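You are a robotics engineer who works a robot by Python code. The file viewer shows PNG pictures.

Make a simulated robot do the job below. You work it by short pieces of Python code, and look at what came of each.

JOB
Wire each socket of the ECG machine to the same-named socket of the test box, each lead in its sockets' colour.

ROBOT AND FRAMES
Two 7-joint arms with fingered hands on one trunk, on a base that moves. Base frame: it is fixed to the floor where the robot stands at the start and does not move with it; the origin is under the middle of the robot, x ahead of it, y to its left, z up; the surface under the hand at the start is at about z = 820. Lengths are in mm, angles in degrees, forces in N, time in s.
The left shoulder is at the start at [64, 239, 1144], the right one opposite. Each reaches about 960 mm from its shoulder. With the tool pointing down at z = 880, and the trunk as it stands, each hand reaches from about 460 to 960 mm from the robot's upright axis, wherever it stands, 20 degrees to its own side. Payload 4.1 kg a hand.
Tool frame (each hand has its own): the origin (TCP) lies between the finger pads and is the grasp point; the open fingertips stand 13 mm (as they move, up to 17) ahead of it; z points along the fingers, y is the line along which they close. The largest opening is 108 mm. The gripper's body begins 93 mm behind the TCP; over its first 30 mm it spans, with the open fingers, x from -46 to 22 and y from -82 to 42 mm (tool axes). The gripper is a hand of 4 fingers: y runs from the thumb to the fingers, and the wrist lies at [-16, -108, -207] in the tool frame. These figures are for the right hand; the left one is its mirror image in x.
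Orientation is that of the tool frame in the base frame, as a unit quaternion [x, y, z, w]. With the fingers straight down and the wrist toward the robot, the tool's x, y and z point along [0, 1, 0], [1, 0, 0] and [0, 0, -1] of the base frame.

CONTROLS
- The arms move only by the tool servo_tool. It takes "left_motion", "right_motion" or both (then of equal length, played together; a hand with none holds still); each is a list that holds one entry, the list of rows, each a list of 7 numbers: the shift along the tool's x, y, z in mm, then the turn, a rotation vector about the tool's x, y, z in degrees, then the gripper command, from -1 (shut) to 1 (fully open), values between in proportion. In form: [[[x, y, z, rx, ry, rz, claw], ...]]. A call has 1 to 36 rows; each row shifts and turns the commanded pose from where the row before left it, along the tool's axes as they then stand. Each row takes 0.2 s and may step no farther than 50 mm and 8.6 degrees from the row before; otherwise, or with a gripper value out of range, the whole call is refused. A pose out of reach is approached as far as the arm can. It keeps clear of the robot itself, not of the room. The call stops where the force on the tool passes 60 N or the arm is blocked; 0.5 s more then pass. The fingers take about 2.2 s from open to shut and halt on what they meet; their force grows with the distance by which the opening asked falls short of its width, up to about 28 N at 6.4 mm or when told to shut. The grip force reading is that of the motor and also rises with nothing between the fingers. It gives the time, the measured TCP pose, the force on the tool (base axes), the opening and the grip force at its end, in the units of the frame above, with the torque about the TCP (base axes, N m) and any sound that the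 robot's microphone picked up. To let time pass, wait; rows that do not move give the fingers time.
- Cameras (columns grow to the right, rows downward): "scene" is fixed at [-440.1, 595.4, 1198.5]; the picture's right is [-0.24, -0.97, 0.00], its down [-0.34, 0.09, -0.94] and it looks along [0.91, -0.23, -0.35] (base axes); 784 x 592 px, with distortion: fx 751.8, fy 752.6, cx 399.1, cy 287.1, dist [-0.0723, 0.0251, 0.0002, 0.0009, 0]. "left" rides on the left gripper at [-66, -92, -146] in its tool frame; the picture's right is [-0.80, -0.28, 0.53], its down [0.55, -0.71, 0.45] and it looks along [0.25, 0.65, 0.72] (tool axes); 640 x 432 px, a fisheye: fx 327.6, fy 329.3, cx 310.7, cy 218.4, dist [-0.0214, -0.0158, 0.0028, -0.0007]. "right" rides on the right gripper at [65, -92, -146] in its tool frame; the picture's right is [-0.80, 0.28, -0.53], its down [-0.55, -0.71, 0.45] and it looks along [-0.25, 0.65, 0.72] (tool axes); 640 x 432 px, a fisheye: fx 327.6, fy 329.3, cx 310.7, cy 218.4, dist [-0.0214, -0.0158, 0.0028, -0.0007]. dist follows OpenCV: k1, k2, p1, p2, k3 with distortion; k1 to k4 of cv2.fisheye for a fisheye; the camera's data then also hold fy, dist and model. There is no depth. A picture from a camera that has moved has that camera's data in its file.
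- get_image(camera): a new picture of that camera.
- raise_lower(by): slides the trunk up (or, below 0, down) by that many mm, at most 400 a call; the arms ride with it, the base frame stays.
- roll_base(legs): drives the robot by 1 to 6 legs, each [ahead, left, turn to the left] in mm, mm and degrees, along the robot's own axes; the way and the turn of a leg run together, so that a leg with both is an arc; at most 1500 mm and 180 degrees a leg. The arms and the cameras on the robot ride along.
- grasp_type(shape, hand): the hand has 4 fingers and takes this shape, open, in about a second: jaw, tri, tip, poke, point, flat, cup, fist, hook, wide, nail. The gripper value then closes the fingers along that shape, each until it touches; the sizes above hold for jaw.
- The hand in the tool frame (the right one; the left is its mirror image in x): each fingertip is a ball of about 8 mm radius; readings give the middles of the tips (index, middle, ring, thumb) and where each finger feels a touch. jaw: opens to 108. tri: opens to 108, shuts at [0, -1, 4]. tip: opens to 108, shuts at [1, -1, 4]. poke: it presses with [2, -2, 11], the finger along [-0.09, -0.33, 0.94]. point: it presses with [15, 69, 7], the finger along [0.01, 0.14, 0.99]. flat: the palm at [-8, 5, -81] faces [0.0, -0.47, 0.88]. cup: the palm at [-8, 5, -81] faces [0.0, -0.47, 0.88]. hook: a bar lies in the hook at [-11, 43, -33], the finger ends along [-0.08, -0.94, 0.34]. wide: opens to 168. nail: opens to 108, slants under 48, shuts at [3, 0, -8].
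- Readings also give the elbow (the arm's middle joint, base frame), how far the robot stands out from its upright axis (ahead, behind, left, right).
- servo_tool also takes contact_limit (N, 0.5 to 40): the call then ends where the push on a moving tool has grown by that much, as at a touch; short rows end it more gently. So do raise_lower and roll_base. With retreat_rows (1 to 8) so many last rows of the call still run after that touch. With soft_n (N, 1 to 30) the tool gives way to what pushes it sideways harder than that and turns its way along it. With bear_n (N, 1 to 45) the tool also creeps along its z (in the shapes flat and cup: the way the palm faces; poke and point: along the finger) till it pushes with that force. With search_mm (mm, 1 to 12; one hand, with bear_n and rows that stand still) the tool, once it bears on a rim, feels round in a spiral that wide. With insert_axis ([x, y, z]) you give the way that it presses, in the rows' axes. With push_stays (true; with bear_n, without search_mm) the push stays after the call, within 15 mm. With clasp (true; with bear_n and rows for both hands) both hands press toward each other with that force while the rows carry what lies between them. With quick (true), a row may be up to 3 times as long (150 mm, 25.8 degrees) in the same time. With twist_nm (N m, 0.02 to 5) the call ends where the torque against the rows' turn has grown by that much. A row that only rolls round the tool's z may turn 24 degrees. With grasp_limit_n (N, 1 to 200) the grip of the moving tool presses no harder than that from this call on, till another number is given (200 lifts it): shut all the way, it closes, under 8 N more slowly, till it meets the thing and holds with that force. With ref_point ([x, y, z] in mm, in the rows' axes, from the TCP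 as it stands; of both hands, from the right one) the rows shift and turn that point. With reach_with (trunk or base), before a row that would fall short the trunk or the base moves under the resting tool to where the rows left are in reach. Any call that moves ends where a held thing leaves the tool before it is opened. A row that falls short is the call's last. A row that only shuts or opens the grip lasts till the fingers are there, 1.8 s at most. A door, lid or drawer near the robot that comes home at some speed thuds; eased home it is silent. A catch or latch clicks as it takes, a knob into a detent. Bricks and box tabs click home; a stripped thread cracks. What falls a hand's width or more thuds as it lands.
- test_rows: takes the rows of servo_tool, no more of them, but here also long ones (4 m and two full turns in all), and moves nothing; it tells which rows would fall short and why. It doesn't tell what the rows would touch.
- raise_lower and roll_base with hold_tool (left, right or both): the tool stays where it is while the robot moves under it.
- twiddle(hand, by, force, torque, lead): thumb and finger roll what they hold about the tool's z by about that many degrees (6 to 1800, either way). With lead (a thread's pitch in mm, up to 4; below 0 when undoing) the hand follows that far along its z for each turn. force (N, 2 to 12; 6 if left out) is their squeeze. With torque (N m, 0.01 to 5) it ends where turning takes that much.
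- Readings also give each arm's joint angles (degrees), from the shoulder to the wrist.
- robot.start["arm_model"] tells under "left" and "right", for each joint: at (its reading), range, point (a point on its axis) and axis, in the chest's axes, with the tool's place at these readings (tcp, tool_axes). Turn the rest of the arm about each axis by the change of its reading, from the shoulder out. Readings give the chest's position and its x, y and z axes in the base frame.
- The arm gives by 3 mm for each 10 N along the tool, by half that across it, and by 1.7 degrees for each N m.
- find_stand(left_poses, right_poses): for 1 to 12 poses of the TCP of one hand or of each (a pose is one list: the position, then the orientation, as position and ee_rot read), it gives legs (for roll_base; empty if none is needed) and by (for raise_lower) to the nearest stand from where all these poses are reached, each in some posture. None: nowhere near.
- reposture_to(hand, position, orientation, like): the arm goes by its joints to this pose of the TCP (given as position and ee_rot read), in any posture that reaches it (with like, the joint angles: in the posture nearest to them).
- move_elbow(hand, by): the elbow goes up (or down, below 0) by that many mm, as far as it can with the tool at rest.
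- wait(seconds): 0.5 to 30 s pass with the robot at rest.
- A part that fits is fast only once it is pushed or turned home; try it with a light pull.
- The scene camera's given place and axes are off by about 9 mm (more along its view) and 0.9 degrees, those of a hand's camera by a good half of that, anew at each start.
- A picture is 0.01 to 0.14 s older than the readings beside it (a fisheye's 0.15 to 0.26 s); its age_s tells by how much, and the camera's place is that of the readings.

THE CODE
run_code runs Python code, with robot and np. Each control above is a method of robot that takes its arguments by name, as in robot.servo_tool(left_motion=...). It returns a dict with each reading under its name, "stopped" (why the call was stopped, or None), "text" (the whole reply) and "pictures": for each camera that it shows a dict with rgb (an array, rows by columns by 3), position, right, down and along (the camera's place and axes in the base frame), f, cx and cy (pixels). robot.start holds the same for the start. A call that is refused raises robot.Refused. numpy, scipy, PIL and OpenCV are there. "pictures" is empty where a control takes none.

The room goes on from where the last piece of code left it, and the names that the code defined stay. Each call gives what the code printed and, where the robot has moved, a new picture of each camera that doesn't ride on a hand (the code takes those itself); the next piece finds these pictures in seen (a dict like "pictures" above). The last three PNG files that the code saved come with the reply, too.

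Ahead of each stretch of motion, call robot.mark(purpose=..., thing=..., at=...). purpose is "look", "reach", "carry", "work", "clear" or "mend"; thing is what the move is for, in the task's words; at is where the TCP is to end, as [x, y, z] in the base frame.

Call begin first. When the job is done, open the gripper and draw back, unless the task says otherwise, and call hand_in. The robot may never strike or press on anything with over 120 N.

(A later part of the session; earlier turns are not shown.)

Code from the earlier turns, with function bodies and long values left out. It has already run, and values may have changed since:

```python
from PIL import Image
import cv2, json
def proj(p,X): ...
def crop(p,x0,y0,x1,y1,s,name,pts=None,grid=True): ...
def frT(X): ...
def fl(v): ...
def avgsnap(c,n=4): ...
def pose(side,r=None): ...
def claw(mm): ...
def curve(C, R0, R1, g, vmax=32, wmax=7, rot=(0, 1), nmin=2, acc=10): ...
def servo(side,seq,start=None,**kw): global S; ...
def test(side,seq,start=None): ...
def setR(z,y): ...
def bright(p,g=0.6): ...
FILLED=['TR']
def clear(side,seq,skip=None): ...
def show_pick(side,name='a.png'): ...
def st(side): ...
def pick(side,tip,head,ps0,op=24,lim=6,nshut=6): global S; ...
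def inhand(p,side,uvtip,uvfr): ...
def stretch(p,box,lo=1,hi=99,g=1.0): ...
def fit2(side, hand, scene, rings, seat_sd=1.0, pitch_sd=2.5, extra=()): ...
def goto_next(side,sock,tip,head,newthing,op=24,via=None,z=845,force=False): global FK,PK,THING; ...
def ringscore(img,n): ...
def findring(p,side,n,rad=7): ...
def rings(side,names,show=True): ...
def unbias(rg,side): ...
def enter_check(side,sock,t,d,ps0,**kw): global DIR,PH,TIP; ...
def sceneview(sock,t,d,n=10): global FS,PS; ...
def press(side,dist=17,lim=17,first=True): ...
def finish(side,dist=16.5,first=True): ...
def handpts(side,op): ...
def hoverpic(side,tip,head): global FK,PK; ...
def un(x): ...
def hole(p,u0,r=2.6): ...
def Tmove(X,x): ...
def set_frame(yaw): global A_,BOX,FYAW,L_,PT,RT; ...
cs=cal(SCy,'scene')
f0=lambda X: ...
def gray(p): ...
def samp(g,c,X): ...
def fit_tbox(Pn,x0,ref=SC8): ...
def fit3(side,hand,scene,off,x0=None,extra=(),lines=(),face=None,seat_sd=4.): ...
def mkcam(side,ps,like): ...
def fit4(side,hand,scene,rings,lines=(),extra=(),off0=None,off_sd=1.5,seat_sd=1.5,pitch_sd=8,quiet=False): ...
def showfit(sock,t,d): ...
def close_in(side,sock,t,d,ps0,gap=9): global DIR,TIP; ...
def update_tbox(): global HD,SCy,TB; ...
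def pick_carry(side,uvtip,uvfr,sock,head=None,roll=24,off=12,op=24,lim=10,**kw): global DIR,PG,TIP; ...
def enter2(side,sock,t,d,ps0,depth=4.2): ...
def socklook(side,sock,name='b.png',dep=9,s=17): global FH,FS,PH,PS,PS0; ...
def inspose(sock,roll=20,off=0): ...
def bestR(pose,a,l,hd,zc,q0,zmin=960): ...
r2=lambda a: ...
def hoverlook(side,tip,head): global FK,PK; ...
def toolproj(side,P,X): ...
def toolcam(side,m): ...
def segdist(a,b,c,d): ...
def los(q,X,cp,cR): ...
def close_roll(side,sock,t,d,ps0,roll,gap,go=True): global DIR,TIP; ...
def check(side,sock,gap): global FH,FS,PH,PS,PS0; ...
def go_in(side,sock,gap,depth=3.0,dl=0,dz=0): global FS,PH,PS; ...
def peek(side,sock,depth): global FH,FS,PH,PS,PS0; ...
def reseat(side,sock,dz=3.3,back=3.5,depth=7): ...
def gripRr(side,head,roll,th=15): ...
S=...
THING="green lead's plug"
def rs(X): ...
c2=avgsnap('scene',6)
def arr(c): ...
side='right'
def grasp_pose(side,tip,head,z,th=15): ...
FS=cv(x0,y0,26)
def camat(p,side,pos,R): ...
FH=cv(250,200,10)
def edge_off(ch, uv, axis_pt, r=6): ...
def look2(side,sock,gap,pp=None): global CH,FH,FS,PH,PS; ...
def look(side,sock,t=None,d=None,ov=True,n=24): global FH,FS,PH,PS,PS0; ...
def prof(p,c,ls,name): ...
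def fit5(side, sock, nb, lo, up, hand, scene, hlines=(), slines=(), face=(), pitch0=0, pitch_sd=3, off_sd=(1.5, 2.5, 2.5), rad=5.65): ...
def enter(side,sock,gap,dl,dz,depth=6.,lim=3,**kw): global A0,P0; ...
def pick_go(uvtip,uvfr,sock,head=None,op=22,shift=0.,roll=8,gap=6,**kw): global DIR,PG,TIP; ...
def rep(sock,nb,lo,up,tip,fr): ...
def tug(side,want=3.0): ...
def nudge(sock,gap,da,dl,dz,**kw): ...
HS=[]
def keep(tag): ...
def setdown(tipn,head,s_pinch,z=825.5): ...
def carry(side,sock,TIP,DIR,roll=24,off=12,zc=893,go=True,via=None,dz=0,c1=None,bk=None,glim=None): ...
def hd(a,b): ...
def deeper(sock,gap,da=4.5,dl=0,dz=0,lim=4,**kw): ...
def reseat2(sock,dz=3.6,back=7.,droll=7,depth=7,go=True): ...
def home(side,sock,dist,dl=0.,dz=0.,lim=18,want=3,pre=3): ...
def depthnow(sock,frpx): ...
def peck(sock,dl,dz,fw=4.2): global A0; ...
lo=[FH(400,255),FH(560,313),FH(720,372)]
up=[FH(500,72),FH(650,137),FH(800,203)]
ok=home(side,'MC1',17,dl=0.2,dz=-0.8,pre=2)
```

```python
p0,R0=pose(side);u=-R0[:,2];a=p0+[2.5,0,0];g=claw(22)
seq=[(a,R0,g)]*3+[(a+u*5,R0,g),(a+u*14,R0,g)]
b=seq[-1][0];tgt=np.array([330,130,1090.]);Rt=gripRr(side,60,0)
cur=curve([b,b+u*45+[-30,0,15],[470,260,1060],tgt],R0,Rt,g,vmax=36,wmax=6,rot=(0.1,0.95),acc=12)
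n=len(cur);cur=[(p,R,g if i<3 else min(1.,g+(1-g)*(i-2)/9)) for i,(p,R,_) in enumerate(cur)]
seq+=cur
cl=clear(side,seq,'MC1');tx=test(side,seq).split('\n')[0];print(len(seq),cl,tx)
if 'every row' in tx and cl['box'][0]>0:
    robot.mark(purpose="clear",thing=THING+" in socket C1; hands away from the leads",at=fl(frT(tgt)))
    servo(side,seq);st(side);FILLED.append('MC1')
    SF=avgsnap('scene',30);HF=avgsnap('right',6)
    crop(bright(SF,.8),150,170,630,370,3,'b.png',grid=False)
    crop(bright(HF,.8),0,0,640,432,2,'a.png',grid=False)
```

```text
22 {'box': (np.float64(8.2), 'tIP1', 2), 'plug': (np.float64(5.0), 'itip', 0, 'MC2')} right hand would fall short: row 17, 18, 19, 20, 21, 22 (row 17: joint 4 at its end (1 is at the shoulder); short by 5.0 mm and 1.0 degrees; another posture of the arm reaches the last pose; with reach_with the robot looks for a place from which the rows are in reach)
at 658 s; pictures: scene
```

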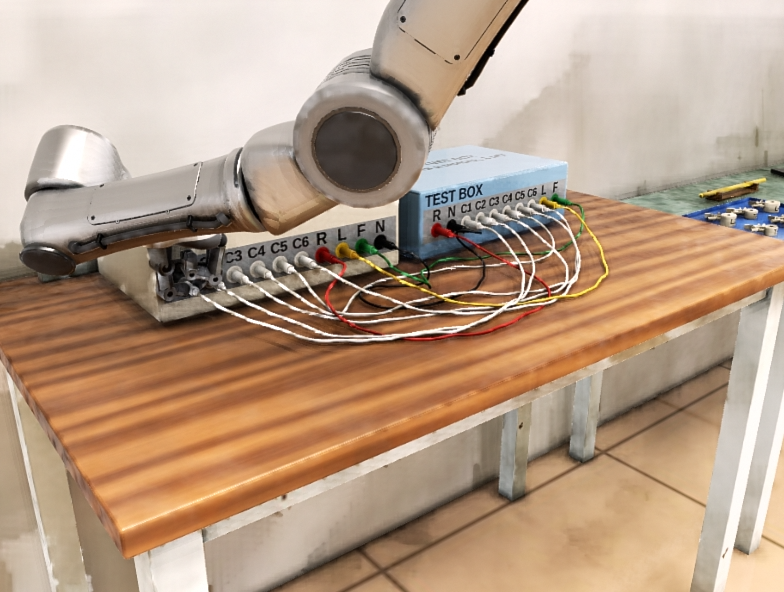

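```python
def retreat(tgt,head,via):
    Rt=gripRr(side,head,0);seq=[(a,R0,g)]*3+[(a+u*5,R0,g),(a+u*14,R0,g)];b=seq[-1][0]
    cur=curve([b,b+u*45+[-30,0,15],via,np.array(tgt,float)],R0,Rt,g,vmax=36,wmax=6,rot=(0.1,0.95),acc=12)
    return seq+[(p,R,g if i<3 else min(1.,g+(1-g)*(i-2)/9)) for i,(p,R,_) in enumerate(cur)]
for tg,h in (([460,0,1060],50),([430,-60,1050],50),([480,60,1070],40),([400,-80,1040],40)):
    sq=retreat(tg,h,[540,220,1040]);print(tg,h,len(sq),clear(side,sq,'MC1'),test(side,sq).split('\n')[0][:120],proj(cs,frT(np.array(tg,float))))
```

```text
[460, 0, 1060] 50 22 {'box': (np.float64(8.2), 'tIP1', 2), 'plug': (np.float64(5.0), 'itip', 0, 'MC2')} every row is in reach [[539.96 127.25]]
[430, -60, 1050] 50 23 {'box': (np.float64(8.2), 'tIP1', 2), 'plug': (np.float64(5.0), 'itip', 0, 'MC2')} every row is in reach [[590.04 134.32]]
[480, 60, 1070] 40 20 {'box': (np.float64(8.2), 'tIP1', 2), 'plug': (np.float64(5.0), 'itip', 0, 'MC2')} every row is in reach [[493.77 120.97]]
[400, -80, 1040] 40 24 {'box': (np.float64(8.2), 'tIP1', 2), 'plug': (np.float64(5.0), 'itip', 0, 'MC2')} every row is in reach [[618.98 144.22]]
at 658 s; pictures: scene
```

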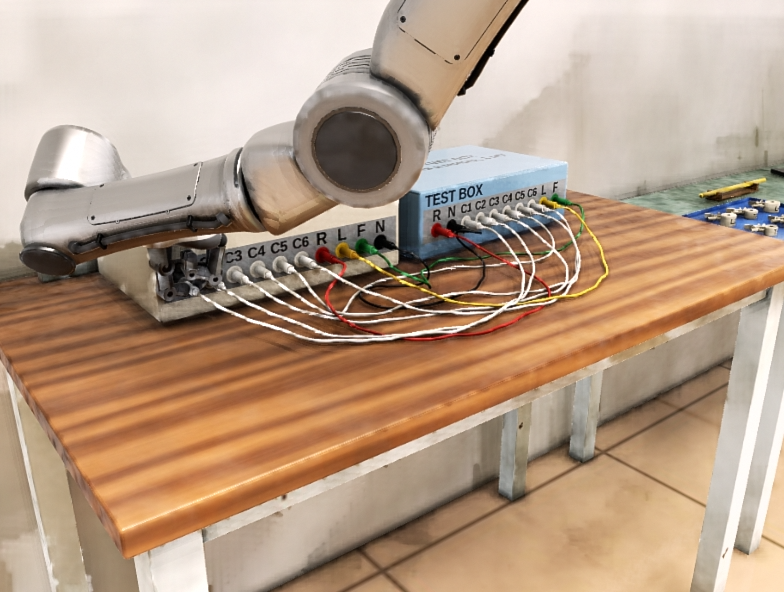

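```python
sq=retreat([450,-20,1060],55,[540,220,1040]);tx=test(side,sq).split('\n')[0];print(tx)
if 'every row' in tx:
    robot.mark(purpose="clear",thing=THING+" in socket C1; hands away from the leads",at=fl(frT(sq[-1][0])))
    servo(side,sq);st(side);FILLED.append('MC1')
    SF=avgsnap('scene',30);HF=avgsnap('right',6)
    crop(bright(SF,.8),150,170,630,370,3,'b.png',grid=False)
    crop(bright(HF,.8),0,0,640,432,2,'a.png',grid=False)
```

```text
every row is in reach
t 663.6 stop None T [ 442.28  -18.41 1057.6 ] F [-0.14  0.17 -0.1 ] gap 103.4 gf 0.1 q [-50.  19.  48. 131.  28. -68.  59.] elb [ -21.  -20. 1186.] chest z 1419.9
   err [-7.72  1.59 -2.4 ] [-0.03  0.24 -0.09]
   tips [-0.3, 60.9, 2.8] [-7.8, -62.5, 1.9] touch None []
at 664 s; pictures: scene, b.png, a.png
```

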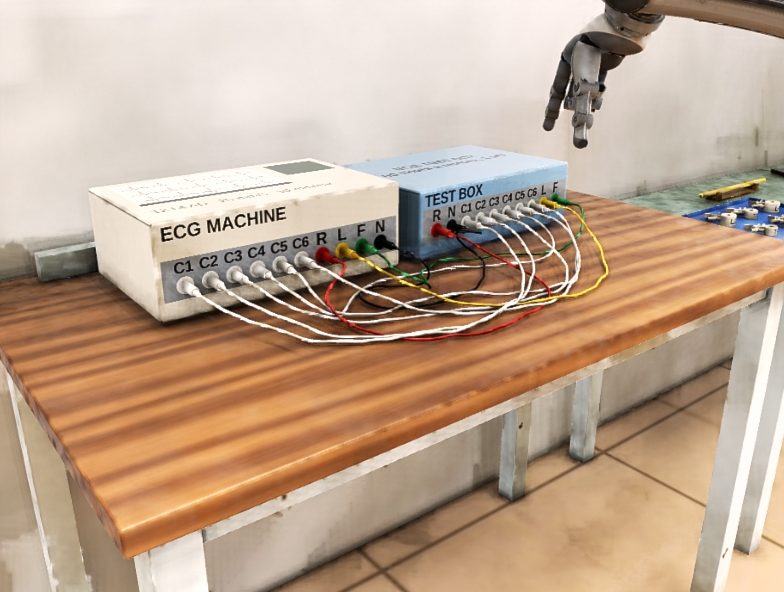

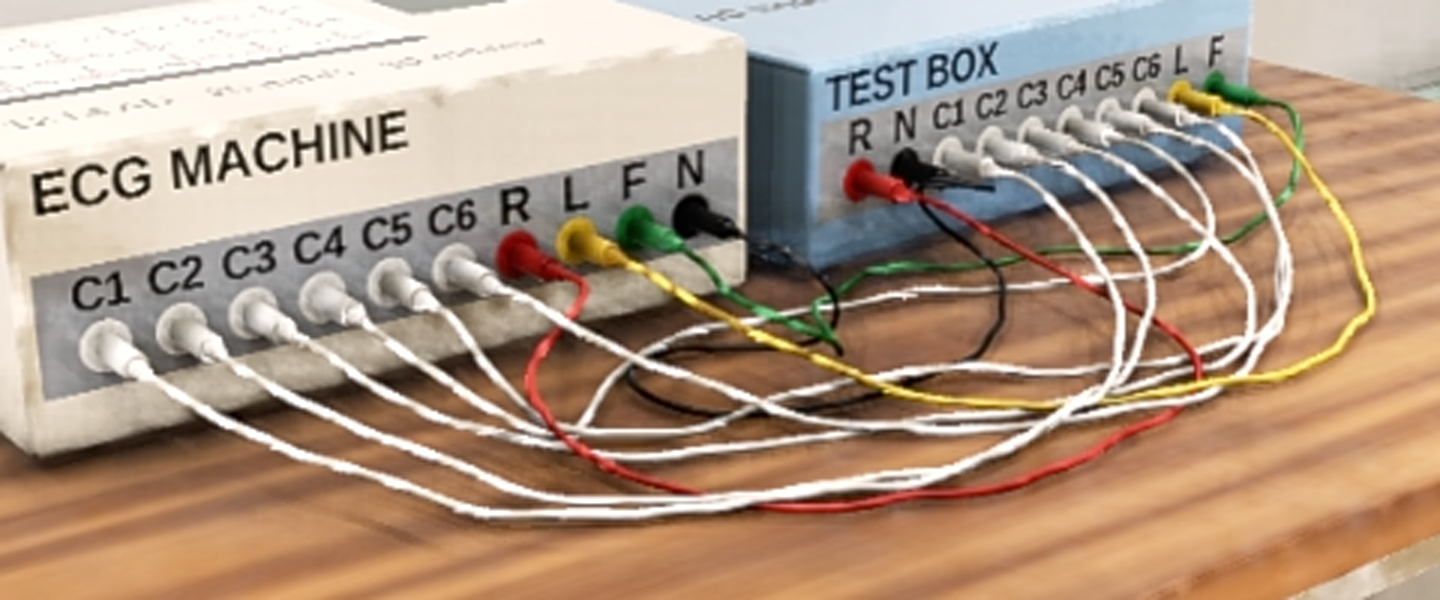

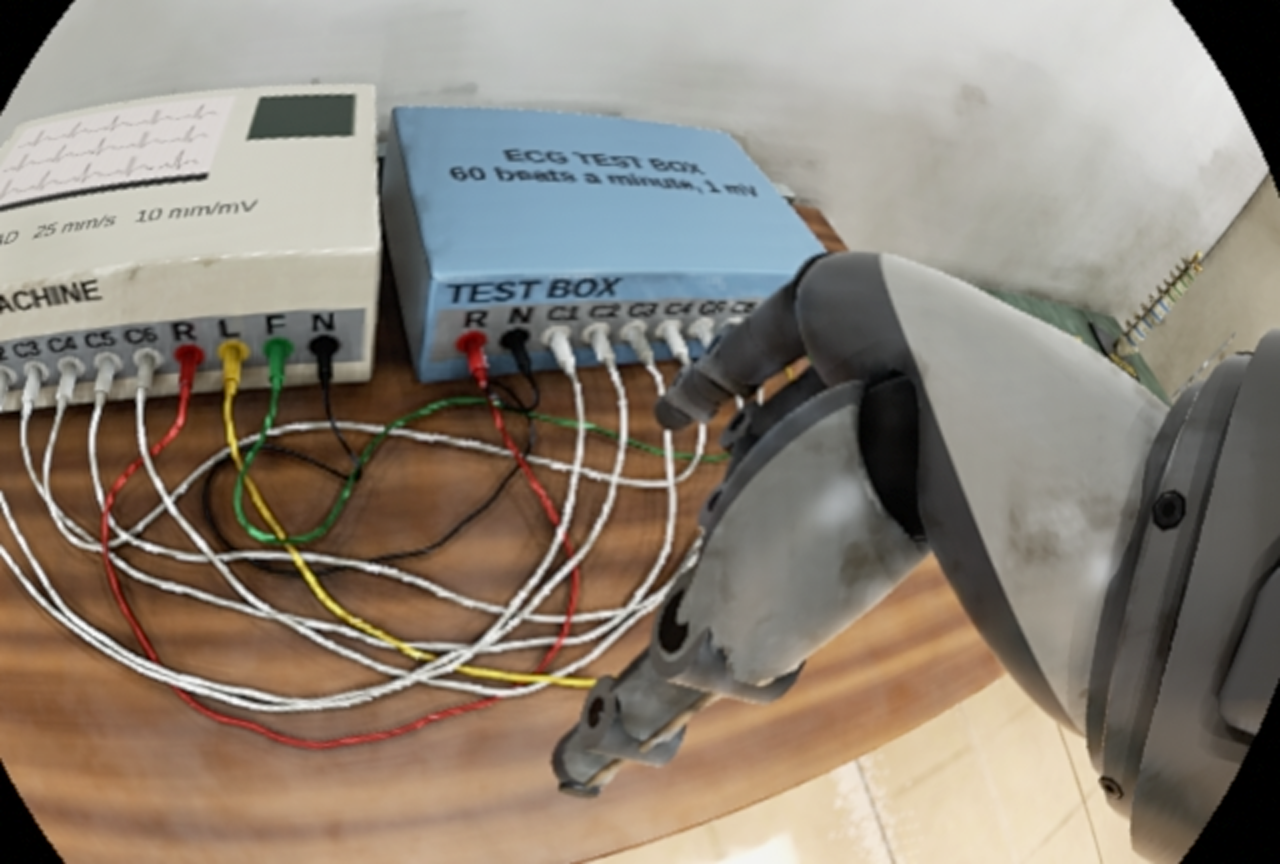

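```python
print([h[0] for h in HS])
D={h[0]:h[2] for h in HS}
fr_=[('start',c2),('R in',D['R in']),('C6',D['MC6 in']),('C5',D['C5 test']),('C4',D['MC4 peck'] if 'MC4 peck' in D else D['C4 enter 2']),('C3',D['MC3 peck']),('C2',D['C2 enter']),('C1',SF)]
ims=[]
for i in range(2,len(fr_)):
    A_0=fr_[i-1][1]['rgb'][195:335,455:625].astype(float);B_0=fr_[i][1]['rgb'][195:335,455:625].astype(float)
    im=np.stack([A_0[...,2],B_0[...,2],B_0[...,2]],-1)
    im=cv2.resize(np.clip(im,0,255).astype(np.uint8),None,fx=4,fy=4,interpolation=cv2.INTER_CUBIC).copy()
    cv2.putText(im,fr_[i][0],(10,545),0,1,(255,255,0),2);ims.append(im)
Image.fromarray(np.vstack([np.hstack(ims[:2]),np.hstack(ims[2:4])])).save('a.png')
Image.fromarray(np.hstack(ims[4:6])).save('c.png')
crop(bright(HF,.8),0,140,400,390,4,'b.png',grid=False);
```

```text
['R blocked', 'R back', 'R check 2', 'R check 3', 'R enter 2', 'R in', 'R home', 'C6 check', 'C6 enter', 'MC6 in', 'C6 home', 'C5 check', 'C5 check 2', 'C5 enter', 'MC5 in', 'C5 test', 'C4 check', 'C4 enter', 'C4 enter 2', 'C3 check', 'C3 enter', 'MC3 peck', 'C2 check', 'C2 enter', 'C1 check', 'C1 enter', 'MC1 peck']
at 664 s; pictures: a.png, c.png, b.png
```

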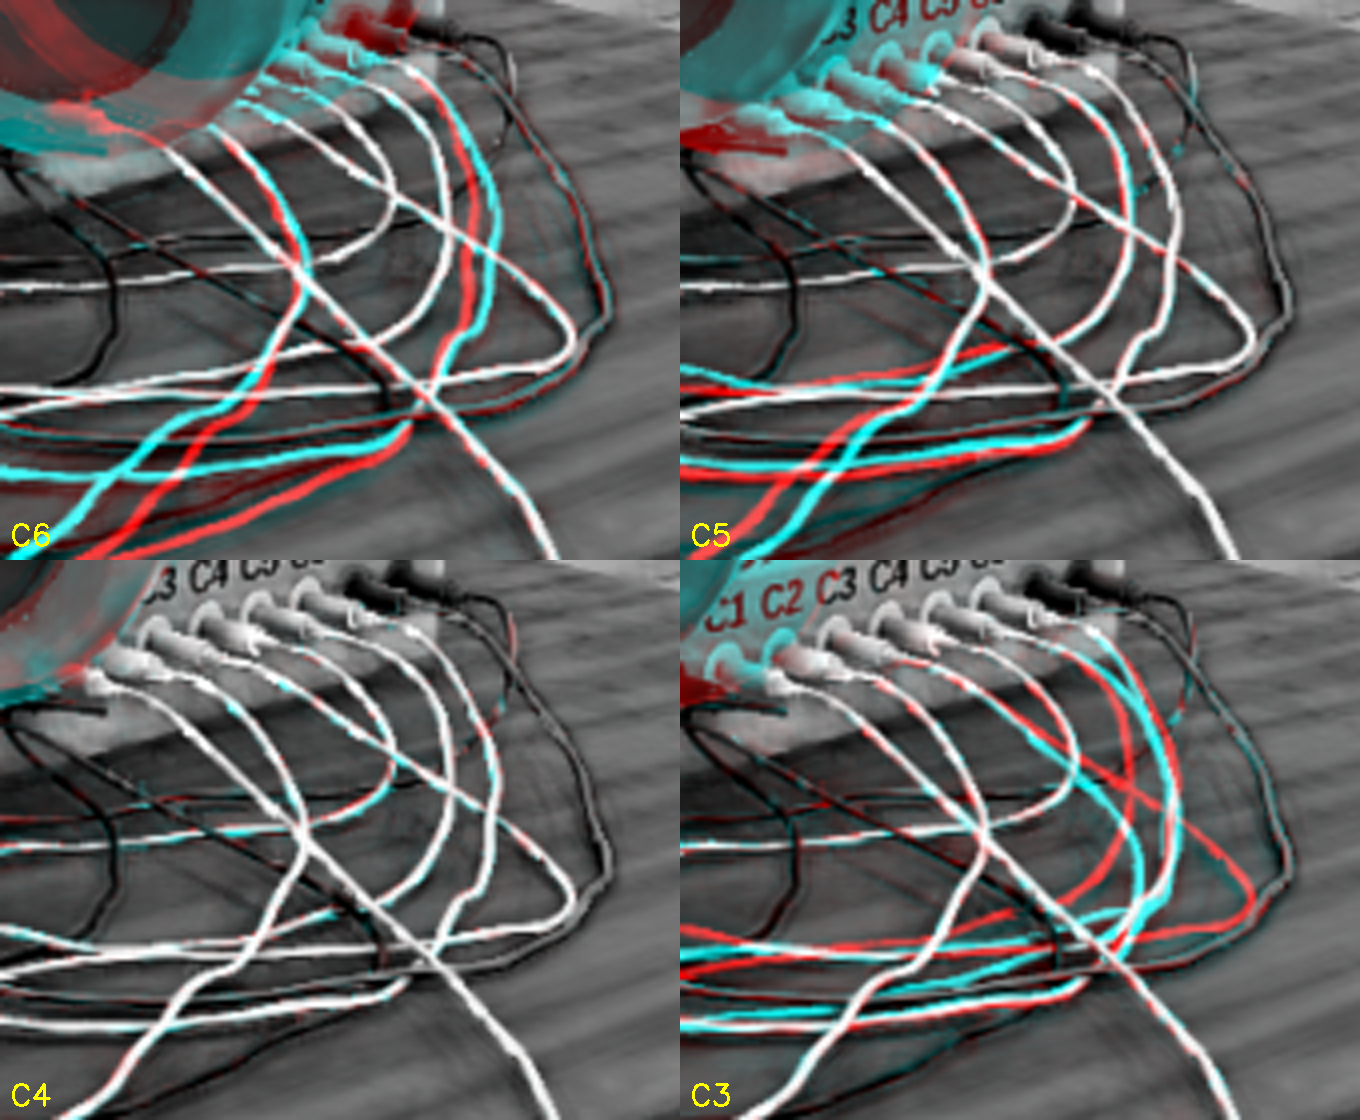

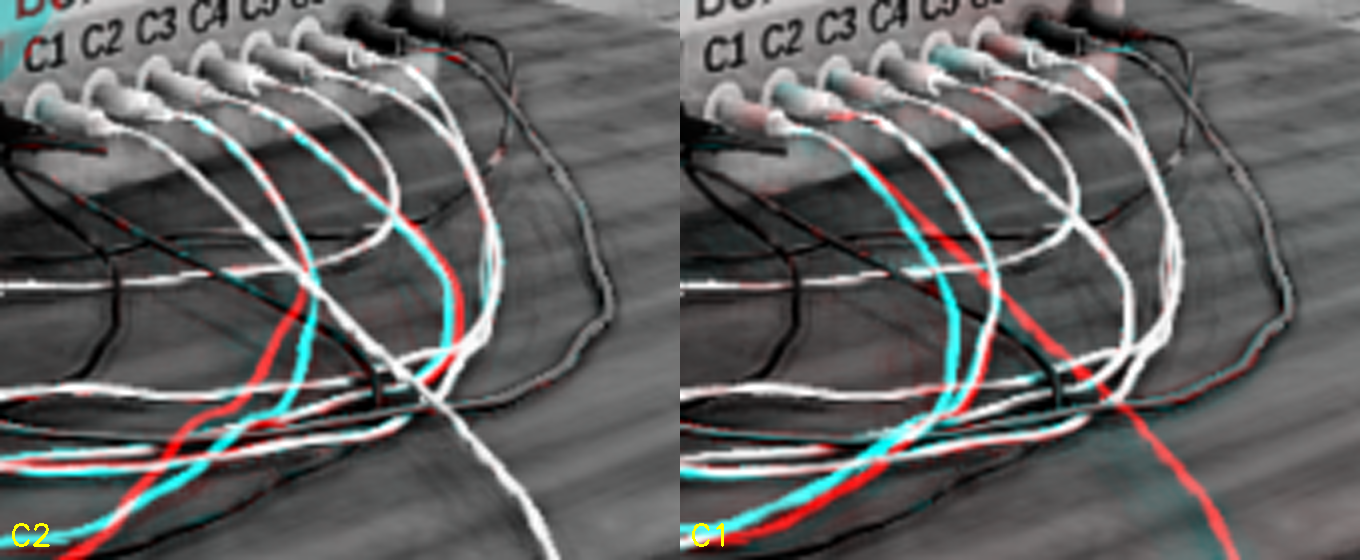

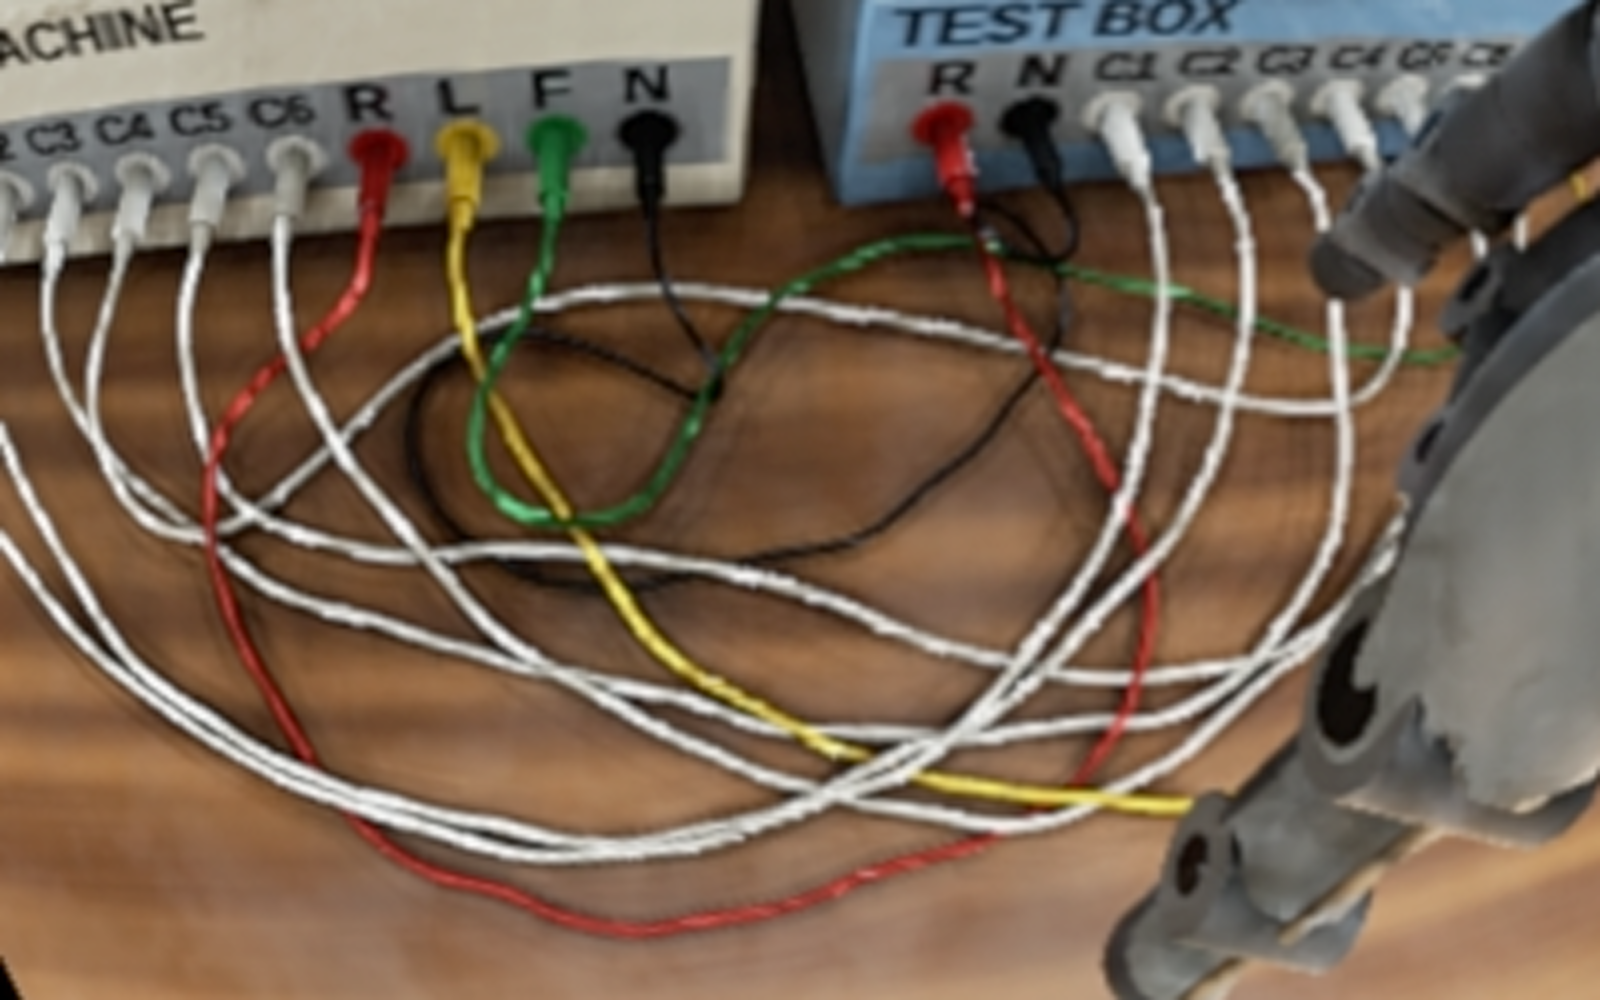

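```python
ks=[k for k in PT if k[0]=='M']
pts=proj(cs,frT([PT[k]-[s,0,0] for k in ks for s in (0,28)]))
crop(bright(SF,.8),170,225,405,310,6,'a.png',pts=pts,grid=False)
crop(bright(SF,.8),420,185,590,250,8,'b.png',grid=False)
print(S['left_finger_gap'],S['right_finger_gap'],S['left_ft_force'],S['right_ft_force'])
```

```text
39.0 103.4 [-0.8, 0.0, 0.8] [-0.2, 0.1, -0.1]
at 664 s; pictures: a.png, b.png
```

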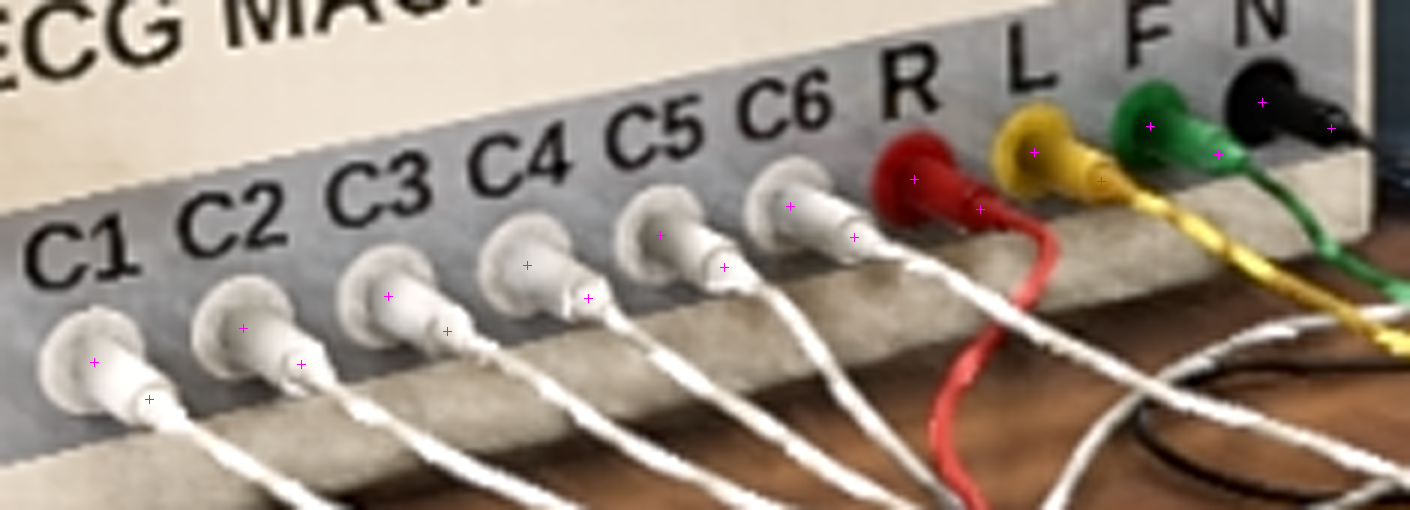

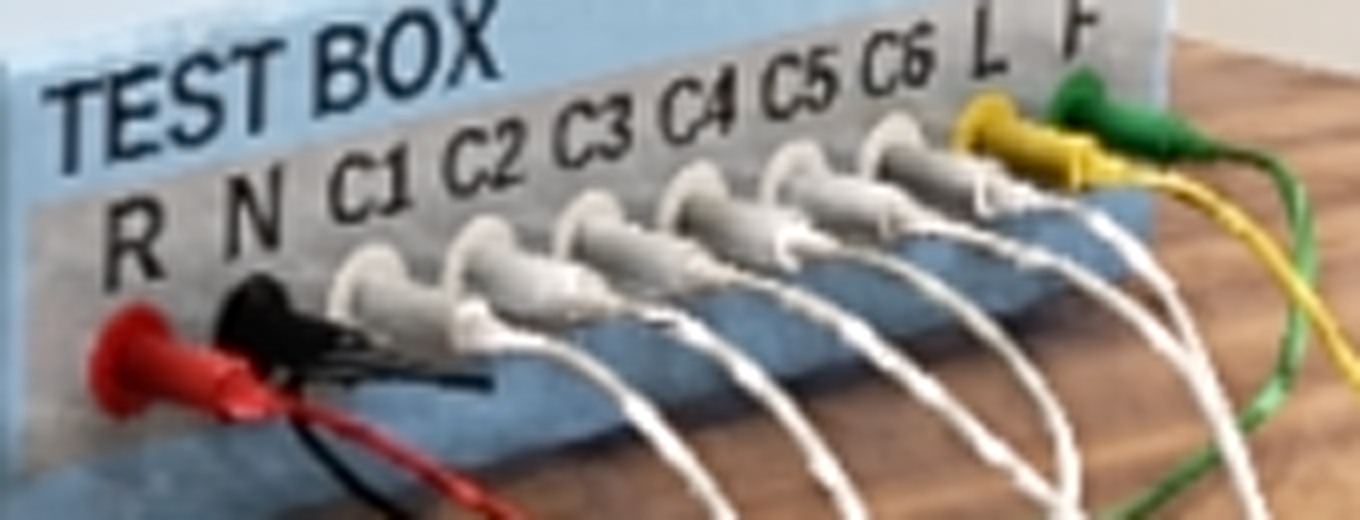

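Request:
hand_in()

```text
Handed in.
```

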